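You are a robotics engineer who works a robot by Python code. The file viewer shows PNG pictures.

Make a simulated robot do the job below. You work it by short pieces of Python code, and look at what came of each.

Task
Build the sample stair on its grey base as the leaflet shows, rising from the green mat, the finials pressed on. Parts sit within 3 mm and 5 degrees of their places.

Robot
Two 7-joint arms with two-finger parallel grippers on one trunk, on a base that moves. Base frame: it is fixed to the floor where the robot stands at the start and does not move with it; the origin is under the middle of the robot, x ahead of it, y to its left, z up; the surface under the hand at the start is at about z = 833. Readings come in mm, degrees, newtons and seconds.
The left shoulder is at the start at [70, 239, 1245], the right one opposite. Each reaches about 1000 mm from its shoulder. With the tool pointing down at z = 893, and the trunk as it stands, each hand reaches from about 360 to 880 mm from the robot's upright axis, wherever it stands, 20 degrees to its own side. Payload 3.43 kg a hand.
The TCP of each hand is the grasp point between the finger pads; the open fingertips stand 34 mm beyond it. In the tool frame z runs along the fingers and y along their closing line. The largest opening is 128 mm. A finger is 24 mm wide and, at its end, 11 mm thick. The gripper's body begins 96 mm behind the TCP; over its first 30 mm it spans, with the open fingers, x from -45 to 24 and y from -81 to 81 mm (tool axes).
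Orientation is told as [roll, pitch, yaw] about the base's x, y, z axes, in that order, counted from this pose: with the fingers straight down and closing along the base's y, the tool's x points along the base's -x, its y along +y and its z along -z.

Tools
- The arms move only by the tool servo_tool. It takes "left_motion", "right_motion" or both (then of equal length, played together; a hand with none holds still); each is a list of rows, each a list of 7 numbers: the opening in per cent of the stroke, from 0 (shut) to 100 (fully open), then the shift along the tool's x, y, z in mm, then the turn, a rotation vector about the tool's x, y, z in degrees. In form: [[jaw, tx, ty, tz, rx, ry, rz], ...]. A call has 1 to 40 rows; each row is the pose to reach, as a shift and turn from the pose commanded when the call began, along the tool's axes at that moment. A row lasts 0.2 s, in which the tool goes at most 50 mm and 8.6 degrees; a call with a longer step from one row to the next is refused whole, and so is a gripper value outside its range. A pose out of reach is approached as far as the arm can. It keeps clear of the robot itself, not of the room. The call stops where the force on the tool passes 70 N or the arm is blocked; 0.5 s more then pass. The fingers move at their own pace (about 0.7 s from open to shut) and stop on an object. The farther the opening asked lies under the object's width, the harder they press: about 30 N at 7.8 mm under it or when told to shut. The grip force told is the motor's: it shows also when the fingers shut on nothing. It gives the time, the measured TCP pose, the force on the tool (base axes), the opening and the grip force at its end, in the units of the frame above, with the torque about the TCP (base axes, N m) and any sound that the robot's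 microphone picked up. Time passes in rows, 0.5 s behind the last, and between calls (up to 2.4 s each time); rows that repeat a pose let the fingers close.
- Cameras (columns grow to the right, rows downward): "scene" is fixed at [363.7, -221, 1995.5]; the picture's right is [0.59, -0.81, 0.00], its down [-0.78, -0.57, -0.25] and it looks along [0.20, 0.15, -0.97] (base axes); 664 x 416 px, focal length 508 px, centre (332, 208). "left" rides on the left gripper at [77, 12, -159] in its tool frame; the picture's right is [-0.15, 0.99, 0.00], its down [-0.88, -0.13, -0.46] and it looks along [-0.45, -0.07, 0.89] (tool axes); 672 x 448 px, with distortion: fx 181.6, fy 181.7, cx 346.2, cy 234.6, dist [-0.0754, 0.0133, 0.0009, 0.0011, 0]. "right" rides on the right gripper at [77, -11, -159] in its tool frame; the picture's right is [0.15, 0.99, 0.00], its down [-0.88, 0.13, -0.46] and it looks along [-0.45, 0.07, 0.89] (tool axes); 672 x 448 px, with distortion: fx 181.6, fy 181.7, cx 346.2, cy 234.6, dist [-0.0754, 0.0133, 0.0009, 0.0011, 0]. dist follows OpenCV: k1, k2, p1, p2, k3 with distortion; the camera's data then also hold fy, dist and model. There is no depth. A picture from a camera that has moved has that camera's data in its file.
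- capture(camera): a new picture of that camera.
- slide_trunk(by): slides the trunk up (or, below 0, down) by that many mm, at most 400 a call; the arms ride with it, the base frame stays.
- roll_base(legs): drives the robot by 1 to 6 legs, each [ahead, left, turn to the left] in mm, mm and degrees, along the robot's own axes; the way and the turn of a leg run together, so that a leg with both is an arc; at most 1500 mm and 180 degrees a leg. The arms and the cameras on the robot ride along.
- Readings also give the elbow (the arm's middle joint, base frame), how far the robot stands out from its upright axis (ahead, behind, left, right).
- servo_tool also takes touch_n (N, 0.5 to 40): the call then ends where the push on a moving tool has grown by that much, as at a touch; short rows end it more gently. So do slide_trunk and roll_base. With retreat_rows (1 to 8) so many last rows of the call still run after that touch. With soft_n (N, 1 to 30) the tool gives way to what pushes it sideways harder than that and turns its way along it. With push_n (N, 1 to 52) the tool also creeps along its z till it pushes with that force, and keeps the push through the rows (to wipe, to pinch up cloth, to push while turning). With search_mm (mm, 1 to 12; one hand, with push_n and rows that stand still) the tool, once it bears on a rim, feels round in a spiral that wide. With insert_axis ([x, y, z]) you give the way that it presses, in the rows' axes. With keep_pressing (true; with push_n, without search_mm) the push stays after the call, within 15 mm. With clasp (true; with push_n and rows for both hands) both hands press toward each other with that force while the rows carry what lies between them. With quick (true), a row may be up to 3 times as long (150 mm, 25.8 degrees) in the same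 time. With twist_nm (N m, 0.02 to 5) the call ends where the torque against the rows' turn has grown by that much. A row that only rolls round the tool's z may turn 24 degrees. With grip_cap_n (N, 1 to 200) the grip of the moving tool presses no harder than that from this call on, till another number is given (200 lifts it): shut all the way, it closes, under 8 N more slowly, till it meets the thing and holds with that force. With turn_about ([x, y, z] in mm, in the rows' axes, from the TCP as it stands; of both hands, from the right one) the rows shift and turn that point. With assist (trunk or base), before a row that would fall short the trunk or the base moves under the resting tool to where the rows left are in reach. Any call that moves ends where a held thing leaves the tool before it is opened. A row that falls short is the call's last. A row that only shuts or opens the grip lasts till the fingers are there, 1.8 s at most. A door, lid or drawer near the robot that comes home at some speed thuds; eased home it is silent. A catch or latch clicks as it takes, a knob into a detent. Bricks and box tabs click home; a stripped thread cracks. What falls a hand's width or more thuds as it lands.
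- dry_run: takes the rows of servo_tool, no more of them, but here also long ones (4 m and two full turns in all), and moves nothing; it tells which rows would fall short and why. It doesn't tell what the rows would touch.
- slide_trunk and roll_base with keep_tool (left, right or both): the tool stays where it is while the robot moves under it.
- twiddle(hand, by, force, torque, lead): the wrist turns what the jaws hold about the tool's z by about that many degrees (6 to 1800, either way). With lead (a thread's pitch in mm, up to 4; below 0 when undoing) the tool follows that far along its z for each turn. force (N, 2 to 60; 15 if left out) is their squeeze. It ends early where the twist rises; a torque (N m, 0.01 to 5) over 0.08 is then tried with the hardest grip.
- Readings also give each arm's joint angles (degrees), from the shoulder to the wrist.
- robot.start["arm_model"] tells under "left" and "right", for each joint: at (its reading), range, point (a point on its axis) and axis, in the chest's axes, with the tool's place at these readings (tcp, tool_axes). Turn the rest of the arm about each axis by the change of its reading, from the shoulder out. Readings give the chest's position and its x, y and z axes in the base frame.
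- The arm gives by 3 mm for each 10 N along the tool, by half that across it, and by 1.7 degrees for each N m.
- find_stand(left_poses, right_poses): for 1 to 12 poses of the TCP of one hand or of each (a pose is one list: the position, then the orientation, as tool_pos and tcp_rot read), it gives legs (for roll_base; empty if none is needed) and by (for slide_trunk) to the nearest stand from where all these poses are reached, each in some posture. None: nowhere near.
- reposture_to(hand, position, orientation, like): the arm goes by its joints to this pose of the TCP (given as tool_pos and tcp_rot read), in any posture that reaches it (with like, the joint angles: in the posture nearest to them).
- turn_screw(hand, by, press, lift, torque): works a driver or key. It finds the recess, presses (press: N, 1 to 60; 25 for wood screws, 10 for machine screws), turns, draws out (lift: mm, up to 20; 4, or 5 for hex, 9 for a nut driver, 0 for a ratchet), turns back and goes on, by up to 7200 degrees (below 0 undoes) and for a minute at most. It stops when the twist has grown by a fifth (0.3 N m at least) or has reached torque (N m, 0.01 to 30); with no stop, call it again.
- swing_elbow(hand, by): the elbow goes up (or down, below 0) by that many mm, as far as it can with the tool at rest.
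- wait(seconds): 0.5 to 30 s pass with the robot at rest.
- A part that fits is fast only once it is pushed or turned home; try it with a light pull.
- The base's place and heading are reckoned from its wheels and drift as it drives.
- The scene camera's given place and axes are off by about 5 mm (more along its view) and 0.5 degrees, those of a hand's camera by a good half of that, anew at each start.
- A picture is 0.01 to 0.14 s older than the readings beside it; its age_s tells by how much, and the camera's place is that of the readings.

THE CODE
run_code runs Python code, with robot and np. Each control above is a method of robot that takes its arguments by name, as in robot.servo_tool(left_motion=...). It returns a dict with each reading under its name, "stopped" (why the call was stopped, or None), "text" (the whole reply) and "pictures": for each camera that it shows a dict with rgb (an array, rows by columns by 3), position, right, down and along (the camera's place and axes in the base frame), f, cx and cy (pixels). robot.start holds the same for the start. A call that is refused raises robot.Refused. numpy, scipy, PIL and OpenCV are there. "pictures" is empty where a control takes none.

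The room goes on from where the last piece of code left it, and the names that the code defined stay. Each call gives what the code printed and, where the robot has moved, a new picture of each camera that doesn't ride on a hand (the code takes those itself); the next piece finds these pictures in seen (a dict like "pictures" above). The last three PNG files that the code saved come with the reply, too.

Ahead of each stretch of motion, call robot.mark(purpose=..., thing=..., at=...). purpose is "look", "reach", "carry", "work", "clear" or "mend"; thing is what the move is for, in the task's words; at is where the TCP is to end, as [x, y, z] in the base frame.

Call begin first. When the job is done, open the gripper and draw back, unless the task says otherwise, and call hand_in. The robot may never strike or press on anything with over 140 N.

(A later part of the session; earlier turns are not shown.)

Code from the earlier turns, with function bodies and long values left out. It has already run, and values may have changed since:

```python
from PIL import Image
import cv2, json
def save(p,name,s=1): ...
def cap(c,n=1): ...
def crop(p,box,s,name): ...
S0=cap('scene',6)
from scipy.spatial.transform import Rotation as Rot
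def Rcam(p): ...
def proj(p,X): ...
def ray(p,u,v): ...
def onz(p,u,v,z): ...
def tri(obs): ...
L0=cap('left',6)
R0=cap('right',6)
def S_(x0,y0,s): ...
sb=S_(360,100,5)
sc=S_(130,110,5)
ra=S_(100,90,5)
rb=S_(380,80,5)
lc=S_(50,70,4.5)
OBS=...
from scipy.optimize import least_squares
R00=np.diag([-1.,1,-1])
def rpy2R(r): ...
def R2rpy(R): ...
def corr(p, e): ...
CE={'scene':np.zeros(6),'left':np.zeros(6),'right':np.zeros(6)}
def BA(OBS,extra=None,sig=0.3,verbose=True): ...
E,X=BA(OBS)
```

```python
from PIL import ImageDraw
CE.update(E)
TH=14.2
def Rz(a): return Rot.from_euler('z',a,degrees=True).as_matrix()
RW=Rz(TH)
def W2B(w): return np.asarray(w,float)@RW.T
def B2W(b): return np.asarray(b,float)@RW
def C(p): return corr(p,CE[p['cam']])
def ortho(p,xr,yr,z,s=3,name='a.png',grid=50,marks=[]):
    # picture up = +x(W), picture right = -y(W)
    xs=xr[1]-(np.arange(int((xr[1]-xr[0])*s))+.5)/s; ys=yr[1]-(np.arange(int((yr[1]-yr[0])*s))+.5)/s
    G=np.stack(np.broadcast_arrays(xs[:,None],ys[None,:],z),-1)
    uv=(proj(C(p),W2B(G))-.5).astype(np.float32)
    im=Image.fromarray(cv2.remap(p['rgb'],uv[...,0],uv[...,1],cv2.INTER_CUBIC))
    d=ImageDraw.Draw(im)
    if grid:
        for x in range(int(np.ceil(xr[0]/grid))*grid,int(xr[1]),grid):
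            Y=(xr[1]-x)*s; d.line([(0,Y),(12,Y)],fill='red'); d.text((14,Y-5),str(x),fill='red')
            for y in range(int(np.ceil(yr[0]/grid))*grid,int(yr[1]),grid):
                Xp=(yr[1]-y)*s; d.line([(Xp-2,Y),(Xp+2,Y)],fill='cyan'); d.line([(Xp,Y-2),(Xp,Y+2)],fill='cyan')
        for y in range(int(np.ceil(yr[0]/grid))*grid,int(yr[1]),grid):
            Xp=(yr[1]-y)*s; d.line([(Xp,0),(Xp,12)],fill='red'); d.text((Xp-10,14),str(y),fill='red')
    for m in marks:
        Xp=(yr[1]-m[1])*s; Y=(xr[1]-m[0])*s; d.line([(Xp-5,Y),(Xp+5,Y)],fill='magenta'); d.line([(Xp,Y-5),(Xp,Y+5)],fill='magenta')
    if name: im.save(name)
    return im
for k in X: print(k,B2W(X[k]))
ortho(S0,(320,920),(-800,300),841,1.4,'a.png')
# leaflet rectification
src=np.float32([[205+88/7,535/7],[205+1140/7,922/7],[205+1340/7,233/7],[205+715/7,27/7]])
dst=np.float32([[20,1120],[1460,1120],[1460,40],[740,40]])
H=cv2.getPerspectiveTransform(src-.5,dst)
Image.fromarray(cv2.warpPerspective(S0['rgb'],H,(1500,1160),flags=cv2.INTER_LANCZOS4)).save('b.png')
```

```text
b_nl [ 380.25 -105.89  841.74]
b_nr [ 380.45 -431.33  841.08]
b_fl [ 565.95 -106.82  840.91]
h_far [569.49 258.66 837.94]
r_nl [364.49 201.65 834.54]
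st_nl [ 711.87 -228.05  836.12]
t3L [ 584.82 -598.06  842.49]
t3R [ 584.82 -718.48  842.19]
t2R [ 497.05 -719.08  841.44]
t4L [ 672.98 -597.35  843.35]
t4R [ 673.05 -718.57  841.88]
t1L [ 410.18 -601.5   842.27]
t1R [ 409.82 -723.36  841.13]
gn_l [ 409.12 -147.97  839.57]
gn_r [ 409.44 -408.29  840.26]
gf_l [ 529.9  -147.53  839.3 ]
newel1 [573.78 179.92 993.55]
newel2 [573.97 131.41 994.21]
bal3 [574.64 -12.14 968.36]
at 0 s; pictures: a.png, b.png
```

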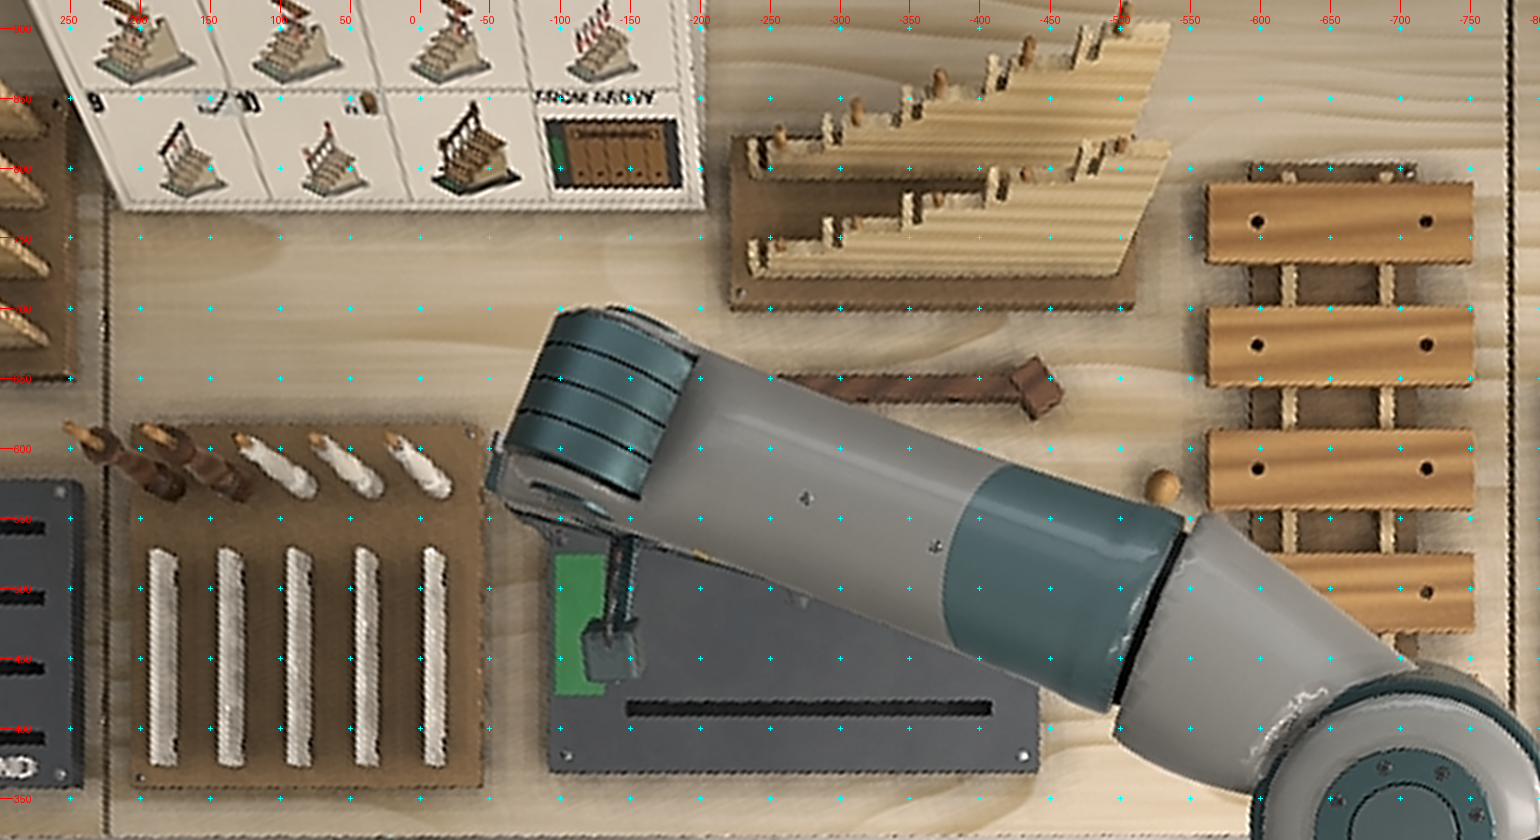

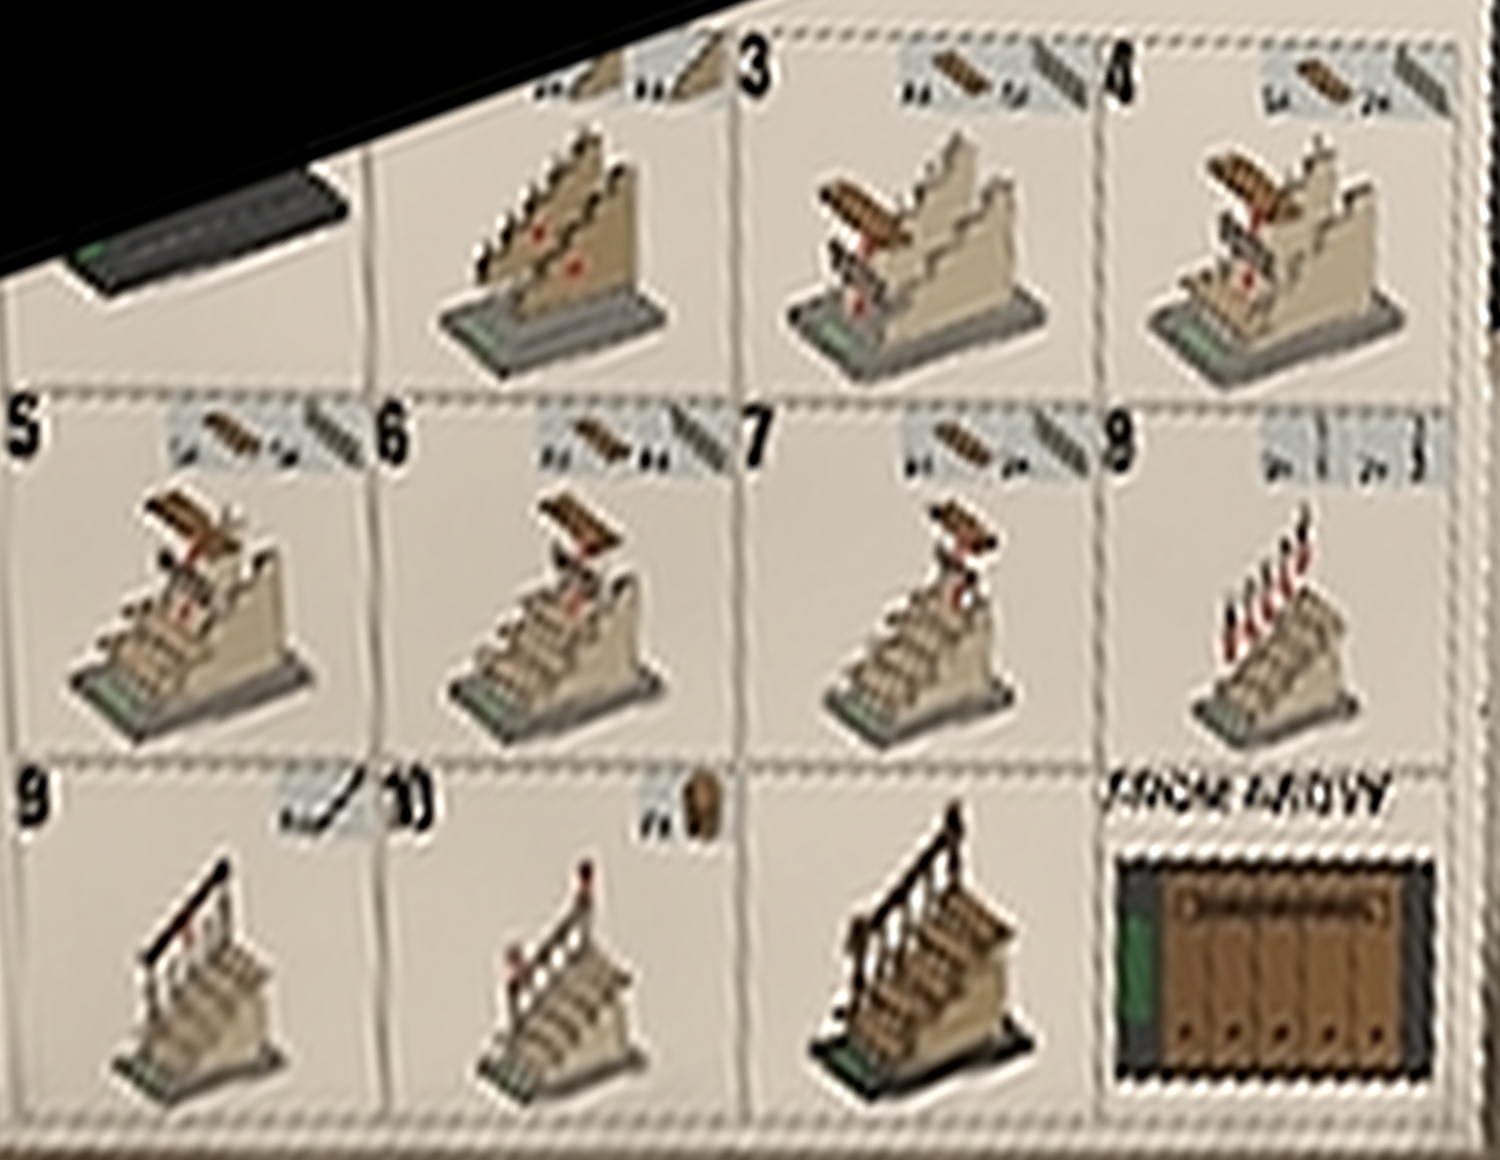

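```python
import time
def pose(w,yaw,pitch=0,roll=0): return [float(x) for x in list(W2B(w))+[roll,pitch,yaw+TH]]
rp=[pose([797,-400,930],-90),pose([797,-400,1000],-90),pose([414,-320,930],-90),pose([761,-658,860],-90),pose([409,-658,860],-90),pose([474,-175,890],0),pose([474,-380,1030],0),pose([535,-380,1200],-90)]
lp=[pose([450,180,880],0),pose([574,180,930],-90),pose([474,-160,890],0),pose([474,-360,1030],0),pose([535,-380,1150],-90)]
r=robot.find_stand(right_poses=rp,left_poses=lp); print(r)
# robot base outline
for uv in [(242,300),(298,335),(175,310),(304,400)]:
    print([B2W(onz(C(S0),*uv,z)) for z in (100,200,300)])
print(B2W(tri([(C(S0),242,300),(C(L0),50+740/4.5,70+150/4.5)])[0]),B2W(tri([(C(S0),298,335),(C(L0),50+740/4.5,70+150/4.5)])[0]))
def vortho(p,x,yr,zr,s=4,name='a.png',grid=20,marks=[]):
    zs=zr[1]-(np.arange(int((zr[1]-zr[0])*s))+.5)/s; ys=yr[1]-(np.arange(int((yr[1]-yr[0])*s))+.5)/s
    G=np.stack(np.broadcast_arrays(x,ys[None,:],zs[:,None]),-1)
    uv=(proj(C(p),W2B(G))-.5).astype(np.float32)
    im=Image.fromarray(cv2.remap(p['rgb'],uv[...,0],uv[...,1],cv2.INTER_CUBIC)); d=ImageDraw.Draw(im)
    for z in range(int(np.ceil(zr[0]/grid))*grid,int(zr[1]),grid):
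        Y=(zr[1]-z)*s; d.text((2,Y-5),str(z),fill='red')
        for y in range(int(np.ceil(yr[0]/grid))*grid,int(yr[1]),grid):
            Xp=(yr[1]-y)*s; d.line([(Xp-2,Y),(Xp+2,Y)],fill='cyan'); d.line([(Xp,Y-2),(Xp,Y+2)],fill='cyan')
    for y in range(int(np.ceil(yr[0]/grid))*grid,int(yr[1]),grid):
        Xp=(yr[1]-y)*s; d.text((Xp-10,2),str(y),fill='red')
    for m in marks:
        Xp=(yr[1]-m[1])*s; Y=(zr[1]-m[2])*s; d.line([(Xp-5,Y),(Xp+5,Y)],fill='magenta'); d.line([(Xp,Y-5),(Xp,Y+5)],fill='magenta')
    if name: im.save(name)
    return im
vortho(S0,728,(-530,-210),(810,1080),4,'a.png')
```

```text
{'stopped': None, 'text': 'legs: [[300.0, -225.0, 0.0]]\nby: 200.0', 'legs': [[300.0, -225.0, 0.0]], 'by': 200.0, 'pictures': {}}
[array([292.92,  61.84, 100.  ]), array([293.12,  42.75, 200.  ]), array([293.32,  23.67, 300.  ])]
[array([ 254.79, -177.84,  100.  ]), array([ 257.  , -184.28,  200.  ]), array([ 259.22, -190.71,  300.  ])]
[array([168.33, 274.64, 100.  ]), array([175.1 , 244.32, 200.  ]), array([181.88, 214.01, 300.  ])]
[array([  58.72, -283.43,  100.  ]), array([  71.27, -284.3 ,  200.  ]), array([  83.83, -285.16,  300.  ])]
[270.45 -43.79 729.57] [ 212.77 -169.83  524.71]
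at 0 s; pictures: scene, a.png
```

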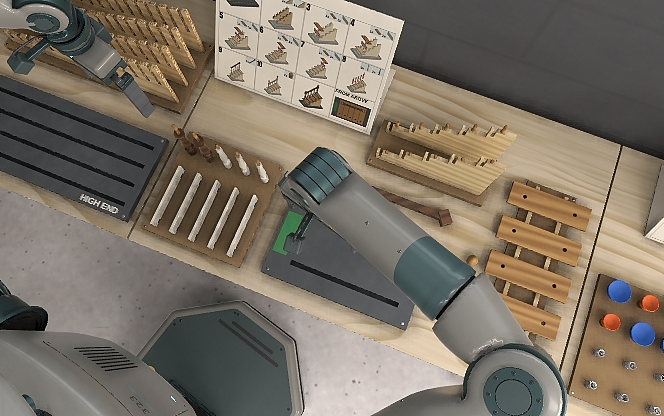

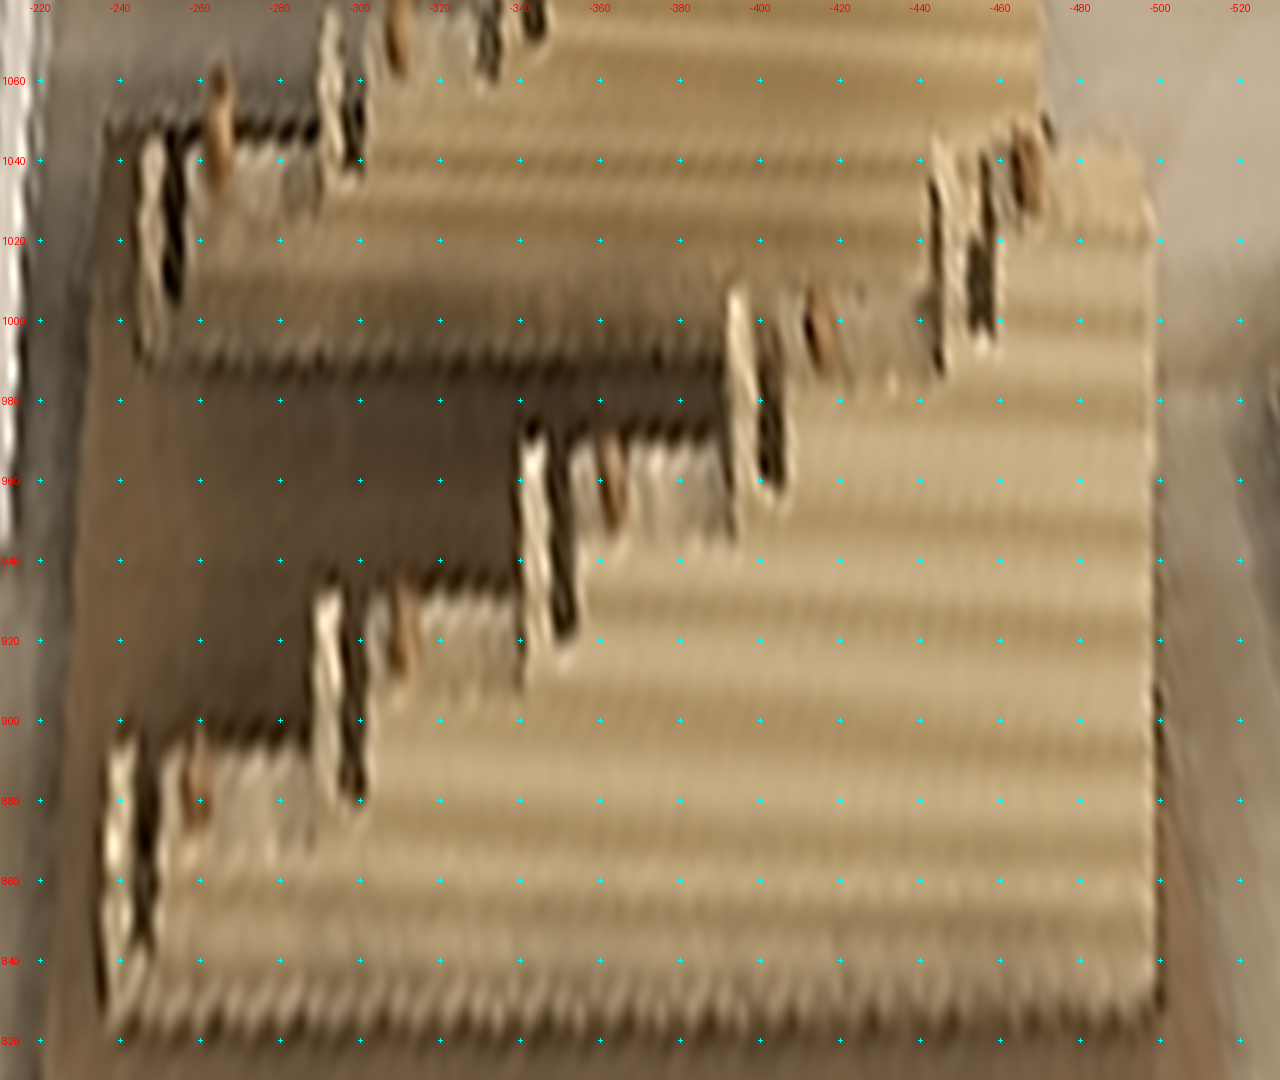

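```python
AM=robot.start['arm_model']
def FK(h,q,full=False):
    m=AM[h]; R=np.eye(3); t=np.zeros(3); pts=[]; axs=[]
    for i in range(7):
        a=np.array(m['axis'][i]); a/=np.linalg.norm(a); p=np.array(m['point'][i])
        pts.append(R@p+t); axs.append(R@a)
        Ri=Rot.from_rotvec(a*np.radians(q[i]-m['at'][i])).as_matrix()
        t=R@(p-Ri@p)+t; R=R@Ri
    P_=R@np.array(m['tcp'])+t; Rt=R@np.array(m['tool_axes']).T
    return (P_,Rt,np.array(pts),np.array(axs)) if full else (P_,Rt)
def IK(h,p,R,q0,w=0.02):
    lo,hi=np.array(AM[h]['range']).T
    def f(q):
        P_,Rt=FK(h,q); return np.r_[P_-p,Rot.from_matrix(Rt@R.T).as_rotvec()*300,w*(q-q0)]
    s=least_squares(f,np.clip(q0,lo+1,hi-1),bounds=(lo,hi)); return s.x,np.linalg.norm(s.fun[:6])
for h in ('left','right'):
    m=AM[h]; p=np.array(m['point'])
    print(h,np.linalg.norm(p[3]-p[1]),np.linalg.norm(p[5]-p[3]),np.linalg.norm(np.array(m['tcp'])-p[5]))
    print(FK(h,np.zeros(7),True))
def test(h,stand,cz,lst):
    q=np.array(AM[h]['at'])
    for w,yaw in lst:
        p=np.array(w,float)-[stand[0]+4,stand[1],cz]
        q,e=IK(h,p,rpy2R([0,0,yaw]),q); print(h,w,yaw,np.round(q),round(e,1),np.round(FK(h,q,True)[2][3]+[stand[0],stand[1],cz]))
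for yw in (-90,90):
    test('right',(10,-240),1244,[([650,-350,1150],yw/2),([797,-400,1100],yw),([797,-400,960],yw),([535,-320,1000],yw),([414,-320,960],yw),([761,-658,860],yw),([409,-658,860],yw),([474,-175,890],0),([474,-380,1030],0),([535,-380,1200],yw)])
```

```text
left 429.73712895210724 338.206771073555 236.0056143399983
(array([   69.18,   239.24, -1000.32]), array([[-1.,  0.,  0.],
       [ 0.,  1.,  0.],
       [-0.,  0., -1.]]), array([[  65.5 ,  162.1 ,    0.8 ],
       [  65.53,  238.2 ,    0.81],
       [  65.99,  238.36, -127.78],
       [  99.71,  238.63, -427.57],
       [  67.53,  238.73, -535.38],
       [  68.34,  238.97, -764.32],
       [  68.54,  239.06, -819.32]]), array([[ 0., -1., -0.],
       [ 1., -0.,  0.],
       [-0., -0.,  1.],
       [-0., -1., -0.],
       [-0., -0.,  1.],
       [-0., -1., -0.],
       [-0., -0.,  1.]]))
right 429.6546752916812 338.1646640321842 236.00495757504754
(array([   69.27,  -239.59, -1000.71]), array([[-1., -0.,  0.],
       [-0.,  1.,  0.],
       [-0.,  0., -1.]]), array([[  65.5 , -164.5 ,    0.4 ],
       [  65.57, -240.6 ,    0.29],
       [  66.06, -240.49, -128.17],
       [  99.77, -240.2 , -428.  ],
       [  67.6 , -240.05, -535.8 ],
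       [  68.42, -239.77, -764.7 ],
       [  68.58, -239.79, -819.71]]), array([[ 0., -1., -0.],
       [-1., -0., -0.],
       [ 0.,  0., -1.],
       [ 0., -1., -0.],
       [ 0.,  0., -1.],
       [ 0., -1., -0.],
       [ 0.,  0., -1.]]))
right [650, -350, 1150] -45.0 [ 115.   23. -108.   87.  -67.   84.  -76.] 0.0 [ 447. -622. 1408.]
right [797, -400, 1100] -90 [ 105.   13. -113.   47.  -66.   86.  -59.] 0.0 [ 488. -546. 1345.]
right [797, -400, 960] -90 [  95.   13. -116.   49.  -69.   75.  -58.] 0.0 [ 499. -550. 1270.]
right [535, -320, 1000] -90 [ 109.   24. -116.  113.  -80.   67.   -7.] 0.0 [ 462. -627. 1361.]
right [414, -320, 960] -90 [ 105.   23. -117.  133.  -93.   65.   18.] 0.0 [ 471. -621. 1339.]
right [761, -658, 860] -90 [  85.   36. -109.   51.  -79.   71.  -76.] 0.0 [ 439. -705. 1202.]
right [409, -658, 860] -90 [  84.   78. -111.  128. -108.   70.  -36.] 0.0 [ 195. -893. 1220.]
right [474, -175, 890] 0 [  85.    7. -104.  107.  -99.   78.  -79.] 0.0 [ 503. -503. 1204.]
right [474, -380, 1030] 0 [ 99.  37. -97. 127. -85.  84. -91.] 0.0 [ 432. -715. 1297.]
right [535, -380, 1200] -90 [ 120.   34. -100.  109.  -64.   89.  -18.] 0.0 [ 401. -692. 1429.]
right [650, -350, 1150] 45.0 [ 109.   25.  -99.   87.  -72.   90. -164.] 0.0 [ 457. -630. 1375.]
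right [797, -400, 1100] 90 [ 127.   14. -147.  102.  -94.   35. -172.] 189.3 [ 427. -565. 1476.]
right [797, -400, 960] 90 [ 114.   13. -147.   96. -101.   34. -172.] 158.8 [ 472. -562. 1389.]
right [535, -320, 1000] 90 [ 104.   24. -110.  119.  -90.   73. -172.] 41.9 [ 469. -630. 1332.]
right [414, -320, 960] 90 [ 100.   25. -111.  133.  -94.   71. -163.] 0.0 [ 472. -634. 1306.]
right [761, -658, 860] 90 [ 102.   38. -147.   95. -128.   34. -172.] 179.1 [ 422. -731. 1288.]
right [409, -658, 860] 90 [ 104.   59. -147.  138. -130.   64. -172.] 91.7 [ 314. -837. 1277.]
right [474, -175, 890] 0 [  93.    5. -113.  107.  -94.   68.  -78.] 0.0 [ 505. -486. 1255.]
right [474, -380, 1030] 0 [ 108.   36. -109.  127.  -83.   75.  -92.] 0.0 [ 427. -705. 1350.]
right [535, -380, 1200] 90 [  93.   29.  -62.  116.  -75.  115. -172.] 57.8 [ 462. -664. 1284.]
at 0 s; pictures: none, as the robot has not moved
```

```python
d=W2B([10,-240,0])-[-1.4,1.4,0]; th=TH-0.2
v=Rz(-(0.2+th/2))@d/np.sinc(np.radians(th/2)/np.pi)
print(v)
robot.mark(purpose="reach",thing="the stringers and the grey base",at=[float(x) for x in W2B([527,-325,1110])])
r=robot.roll_base(legs=[[float(v[0]),float(v[1]),th]]); print(r['text'])
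LAST=r
def grab(c,n=4):
    p=cap(c,n); p['cam']=c; return p
S1=grab('scene'); R1=grab('right'); L1=grab('left')
save(R1,'a.png',2); save(L1,'b.png',2)
```

```text
[  40.49 -239.15    0.  ]
t: 2.3
left_tool_pos: [450.1, 247.0, 1151.1]
left_tcp_rot: [-0.1, 0.2, 14.5]
left_force: [-0.5, -0.5, -0.3]
left_ft_torque: [0.02, 0.0, 0.0]
left_gripper_width: 128.2
left_grasp_force: 0.1
left_joint angles: [-27.4, 127.9, 29.9, 118.1, 118.6, -72.4, 42.4]
left_elbow: [142.1, 369.8, 1477.3]
right_tool_pos: [591.5, -188.8, 1109.9]
right_tcp_rot: [-0.1, 0.2, 14.4]
right_force: [-1.0, 0.7, 0.8]
right_ft_torque: [-0.03, 0.01, -0.03]
right_gripper_width: 128.0
right_grasp_force: 0.0
right_joint angles: [113.9, 27.7, -103.8, 113.8, -71.5, 79.9, -98.1]
right_elbow: [592.6, -524.1, 1399.1]
trunk travel left (down, up): [-725.0, 215.0]
robot x, y, heading: [71.1, -233.4, 14.5]
stands out: [561.0, 299.0, 656.0, 483.0]
chest position: [74.7, -231.5, 1244.4]
chest axes: [[0.9682, 0.25, -0.0039], [-0.25, 0.9682, 0.0], [0.0037, 0.001, 1.0]]
at 2 s; pictures: scene, a.png, b.png
```

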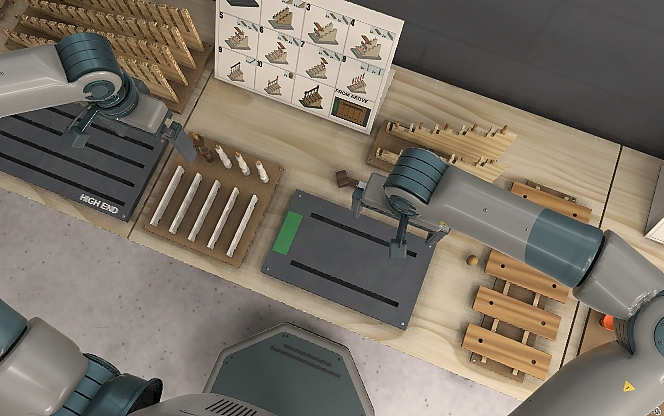

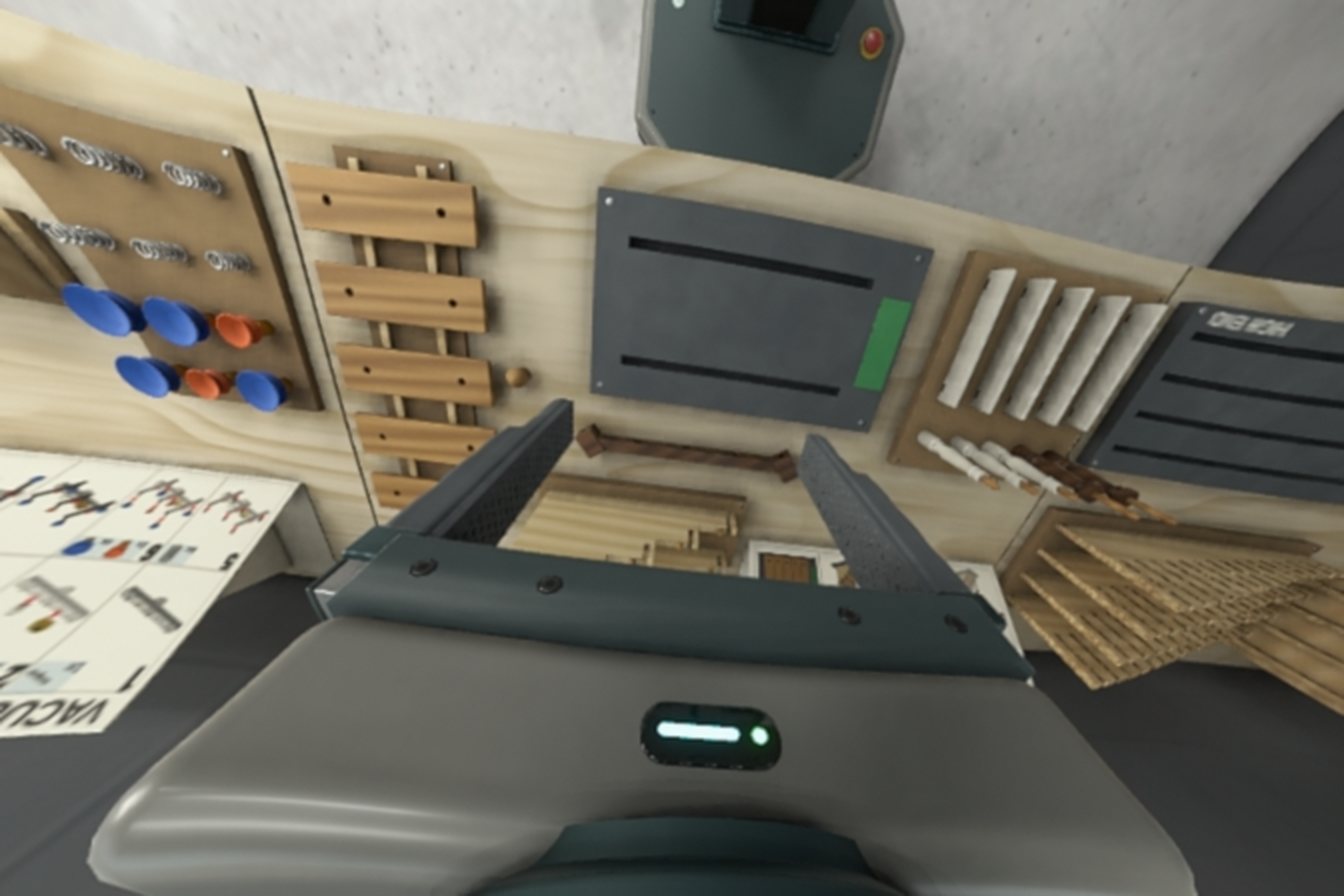

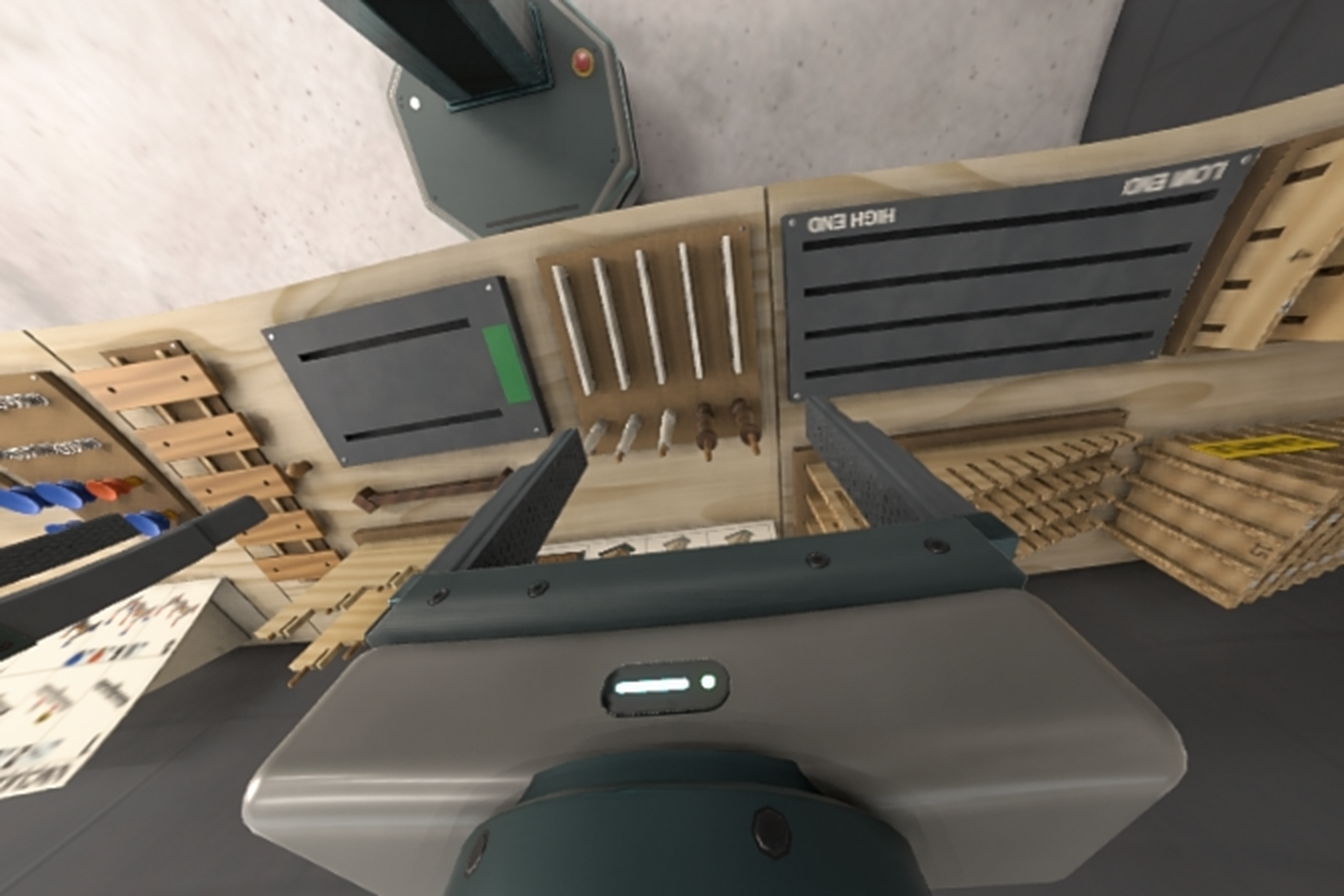

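```python
crop(S1,(250,130,590,390),4.5,'a.png')
crop(R1,(130,60,480,300),4.5,'b.png')
crop(L1,(20,100,410,360),4,'c.png')
```

```text
at 2 s; pictures: a.png, b.png, c.png
```

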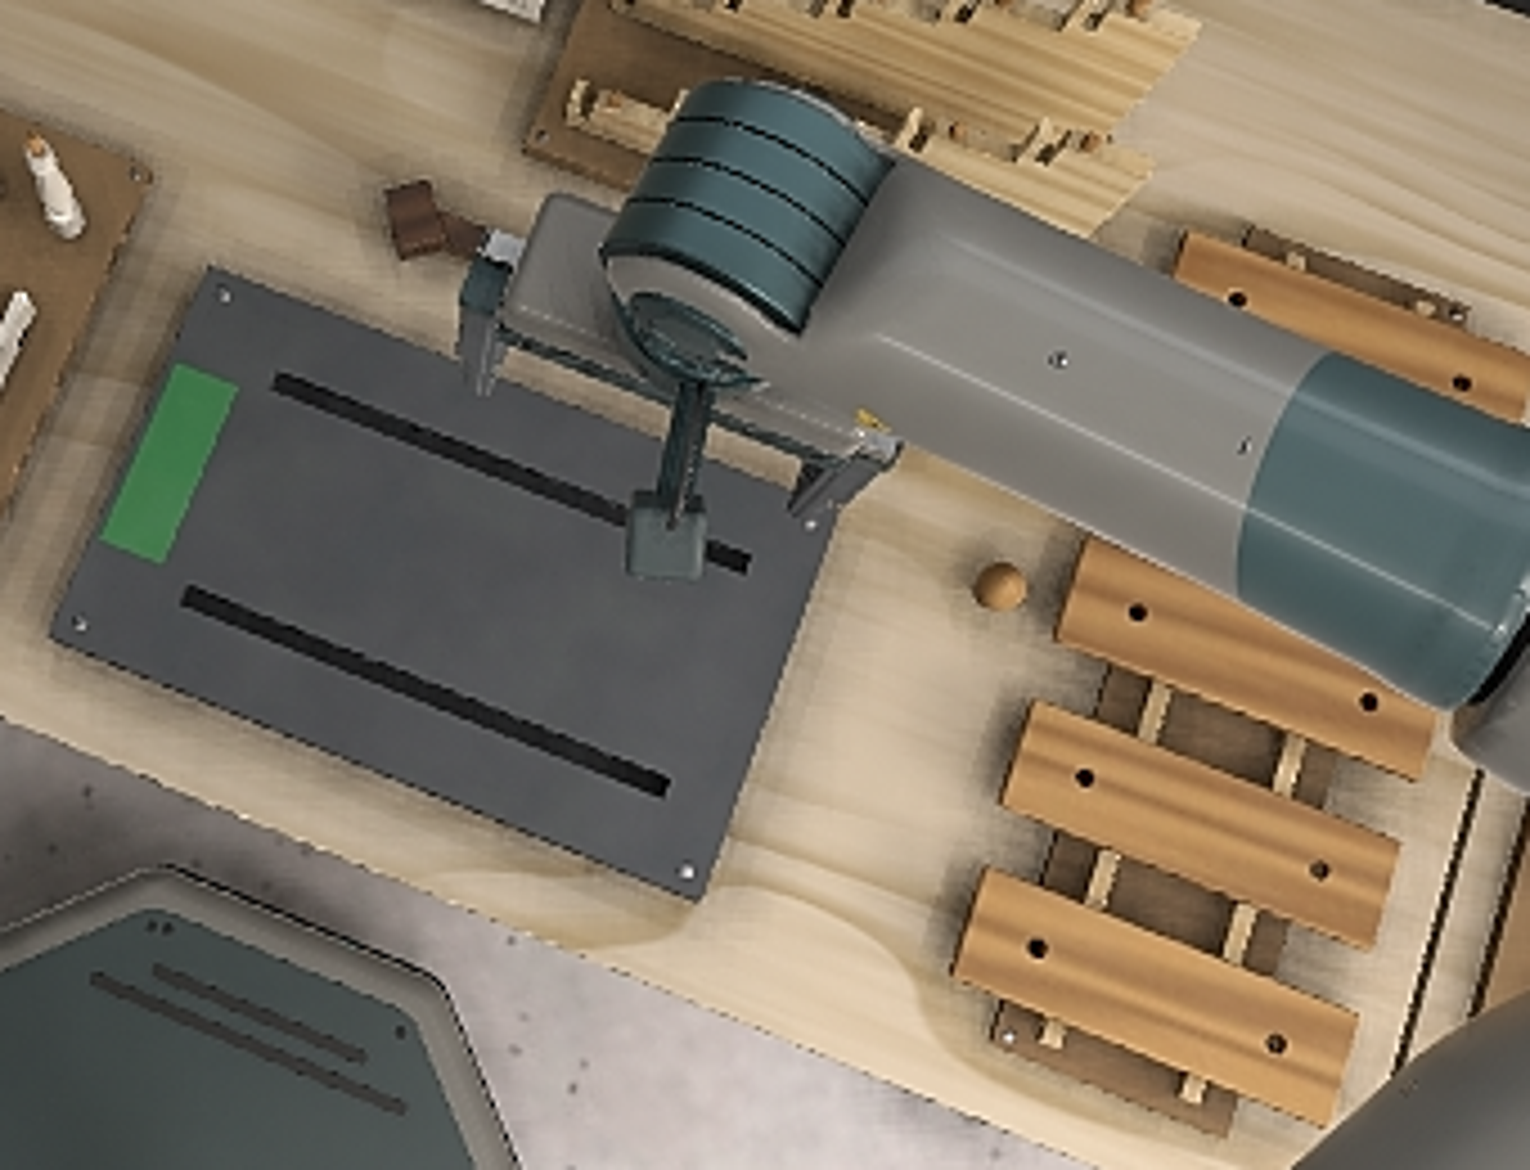

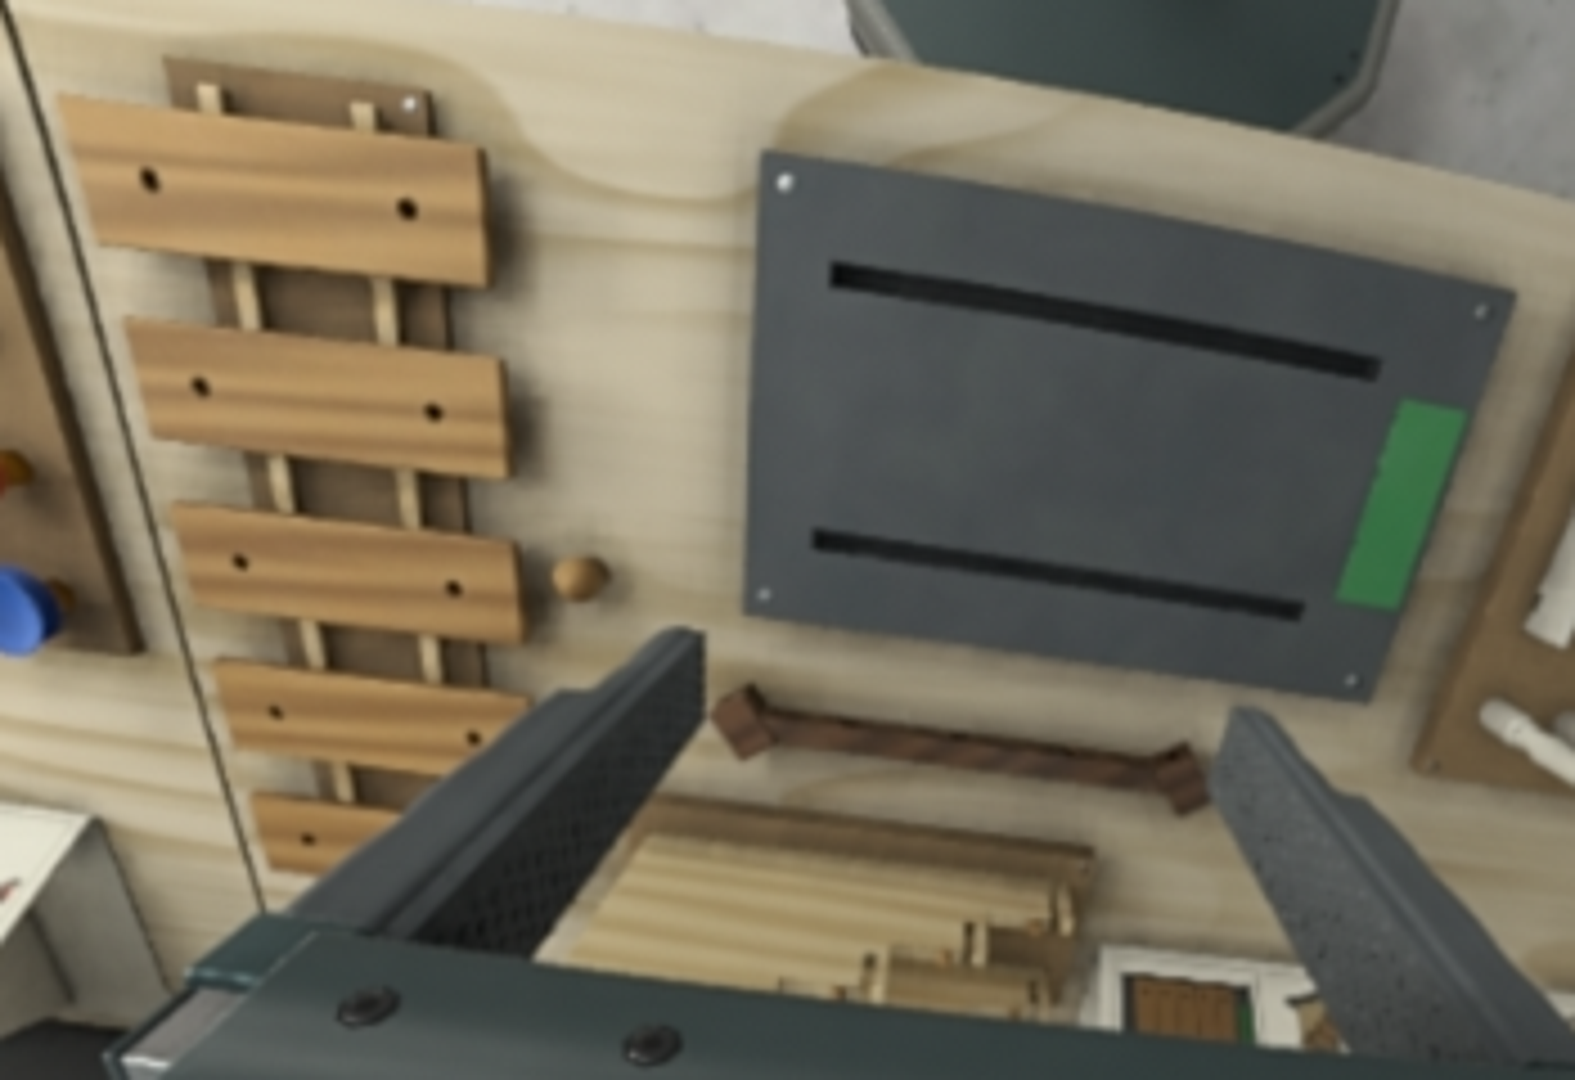

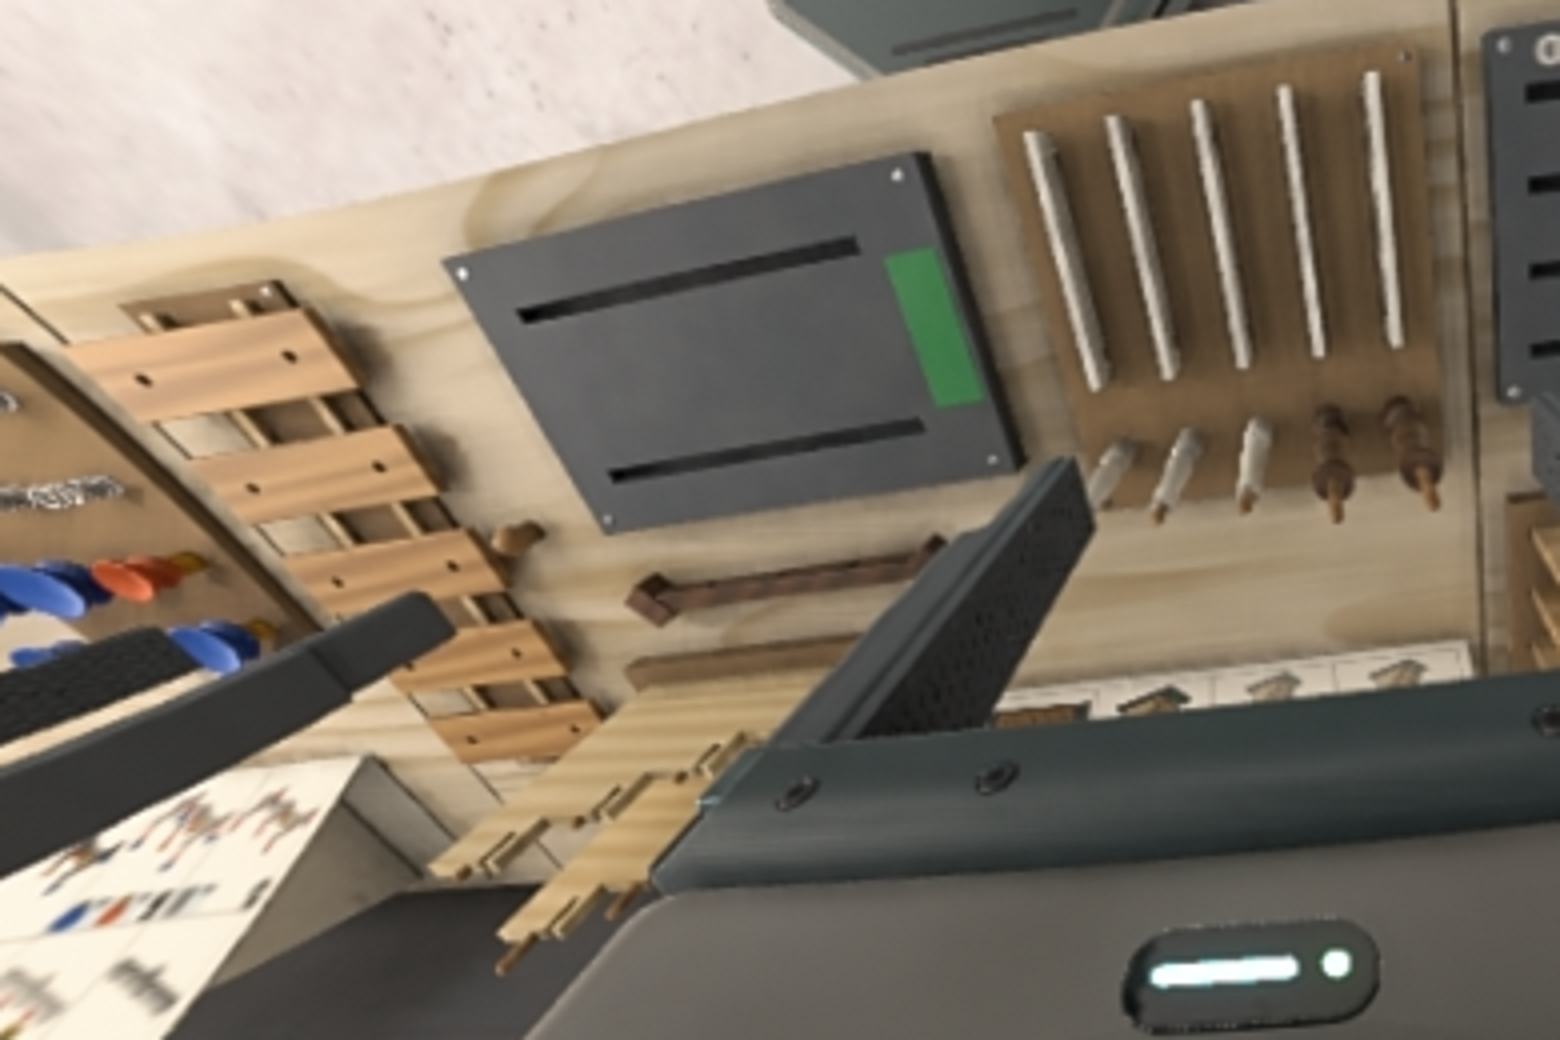

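```python
from scipy.ndimage import uniform_filter1d
def RT(yaw=0,pitch=0,roll=0): return rpy2R([roll,pitch,yaw])   # tool orientation in W axes
def meas(h,r=None):
    r=r or LAST
    return B2W(r[h+'_tool_pos']), RW.T@rpy2R(r[h+'_tcp_rot'])
def show(r=None,hs=('left','right')):
    r=r or LAST
    for h in hs:
        p,R=meas(h,r); print(h,'W',p,R2rpy(R),'F',B2W(r[h+'_force']),'T',B2W(r[h+'_ft_torque']),'w',r[h+'_gripper_width'],'g',r[h+'_grasp_force'],'q',np.round(r[h+'_joint angles']))
    print('stopped:',r['stopped'],'| t',r['t'],'| chest z',r['chest position'][2])
    known=('t:','left_','right_','trunk travel','robot x','stands out','chest ')
    for l in r['text'].split('\n'):
        if not l.startswith(known): print('  >',l)
JAW={'left':128.,'right':128.}
def mkrows(h,wps,win=2.0,n=None,start=None):
    # wps: (pos W, R W or None, jaw mm or None, mm per row)
    p0,R0_=start or meas(h); ts=[0]; ps=[p0]; Rs=[R0_]; js=[JAW[h]]
    for w in wps:
        p=np.array(w[0],float); R=Rs[-1] if w[1] is None else w[1]; j=js[-1] if w[2] is None else w[2]; v=w[3]
        ang=np.degrees(Rot.from_matrix(Rs[-1].T@R).magnitude())
        ts.append(ts[-1]+max(np.linalg.norm(p-ps[-1])/v,ang/8.0,0.05)); ps.append(p); Rs.append(R); js.append(j)
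    from scipy.spatial.transform import Slerp
    dt=0.02; tt=np.arange(-win,ts[-1]+win+dt,dt); tc=np.clip(tt,0,ts[-1]); ps=np.array(ps)
    Pp=np.stack([np.interp(tc,ts,ps[:,i]) for i in range(3)],1); J=np.interp(tc,ts,js)
    Q=Slerp(ts,Rot.from_matrix(np.array(Rs)))(tc).as_quat()
    for i in range(1,len(Q)):
        if Q[i]@Q[i-1]<0: Q[i]=-Q[i]
    k=max(1,int(win/dt)|1)
    Pp=uniform_filter1d(Pp,k,axis=0,mode='nearest'); Q=uniform_filter1d(Q,k,axis=0,mode='nearest')
    T=ts[-1]+win; N=n or int(np.ceil(T-1e-6)); rows=[]
    for i in range(1,N+1):
        idx=min(len(tt)-1,int(round((-win/2+T*i/N+win)/dt)))
        p,R,j=(Pp[idx],Rot.from_quat(Q[idx]).as_matrix(),J[idx]) if i<N else (ps[-1],Rs[-1],js[-1])
        rows.append([float(np.clip(j/1.28,0,100))]+[float(x) for x in R0_.T@(p-p0)]+[float(x) for x in np.degrees(Rot.from_matrix(R0_.T@R).as_rotvec())])
    return rows
LOG=[]
def servo(**kw):
    global LAST
    r=robot.servo_tool(**kw); LAST=r
    for h in ('left','right'):
        if kw.get(h+'_motion'): JAW[h]=kw[h+'_motion'][-1][0]*1.28
    LOG.append({k:v for k,v in r.items() if k!='pictures'})
    return r
def go(h,wps,win=2.0,hold=0,**kw):
    rows=mkrows(h,wps,win); rows+= [rows[-1]]*hold
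    r=servo(**{h+'_motion':rows},**kw); show(r,(h,)); return r
def go2(wl,wr,win=2.0,**kw):
    n=max(len(mkrows('left',wl,win)),len(mkrows('right',wr,win)))
    r=servo(left_motion=mkrows('left',wl,win,n),right_motion=mkrows('right',wr,win,n),**kw); show(r); return r
def dry(h,wps,**kw):
    rows=mkrows(h,wps,**kw); print(len(rows),robot.dry_run(**{h+'_motion':rows})['text'])
def mark(purpose,thing,w): robot.mark(purpose=purpose,thing=thing,at=[round(float(x),1) for x in W2B(w)])
show()
dry('right',[([733,-408,1100],RT(-90),44,45),([733,-408,965],None,None,45)])
dry('right',[([801,-408,1100],RT(-90),44,45),([801,-408,965],None,None,45),([801,-408,1015],None,None,45),([414,-320,1015],None,None,45),([414,-320,965],None,None,45)])
```

```text
left W [ 496.94  129.04 1151.1 ] [-0.1  0.2  0.3] F [-0.61 -0.36 -0.3 ] T [ 0.02 -0.    0.  ] w 128.2 g 0.1 q [-27. 128.  30. 118. 119. -72.  42.]
right W [ 527.11 -328.13 1109.9 ] [-0.1  0.2  0.2] F [-0.8   0.92  0.8 ] T [-0.03  0.02 -0.03] w 128.0 g 0.0 q [ 114.   28. -104.  114.  -72.   80.  -98.]
stopped: None | t 2.3 | chest z 1244.4
17 every row is in reach
28 every row is in reach
at 2 s; pictures: scene
```

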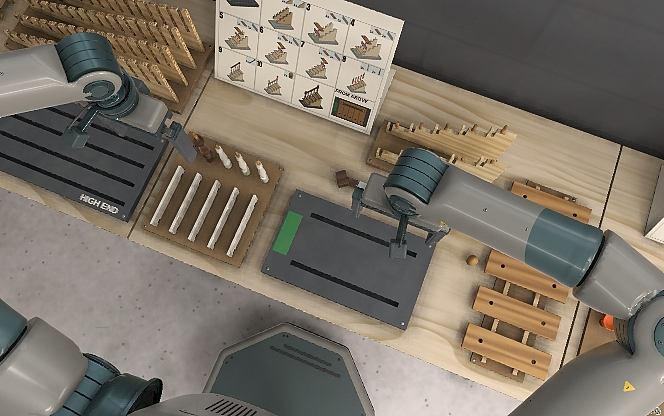

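```python
mark('reach','near stringer (short dowels)',[733,-408,965])
go('right',[([733,-408,1095],RT(-90),44,45)])
R2=grab('right'); S2=grab('scene'); save(R2,'a.png',2)
```

```text
right W [ 730.43 -405.16 1098.3 ] [  0.3   0.2 -90.2] F [0.36 0.22 0.2 ] T [ 0.01 -0.01 -0.01] w 43.9 g 0.0 q [ 111.   23. -115.   73.  -67.   81.  -45.]
stopped: None | t 6.2 | chest z 1242.7
  > right joints allow a turn about the tool's z of: [230.0, -130.0]
at 6 s; pictures: scene, a.png
```

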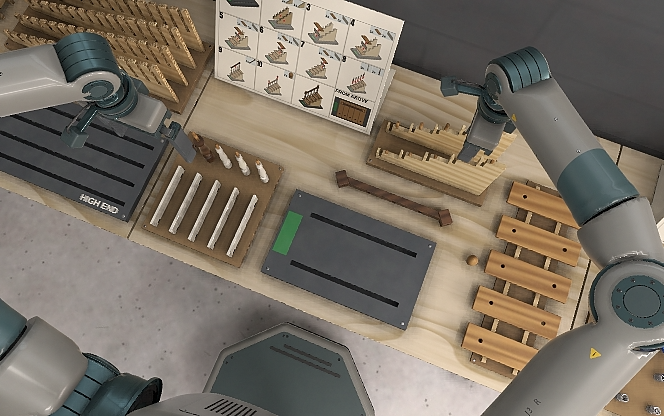

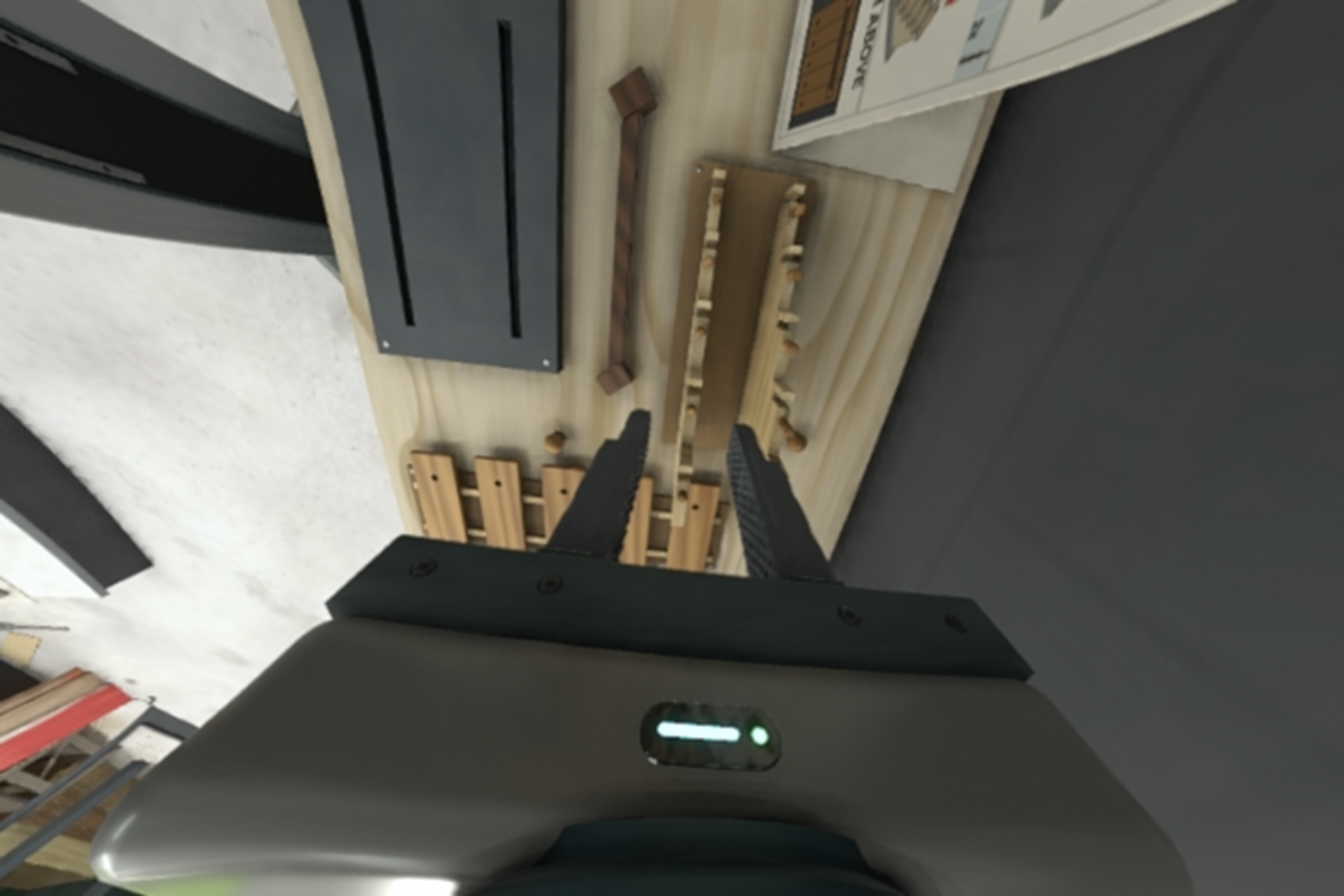

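```python
crop(R2,(320,70,440,290),6,'a.png')
crop(R2,(170,0,345,280),5,'b.png')
crop(R2,(370,0,620,110),6,'c.png')
```

```text
at 6 s; pictures: a.png, b.png, c.png
```

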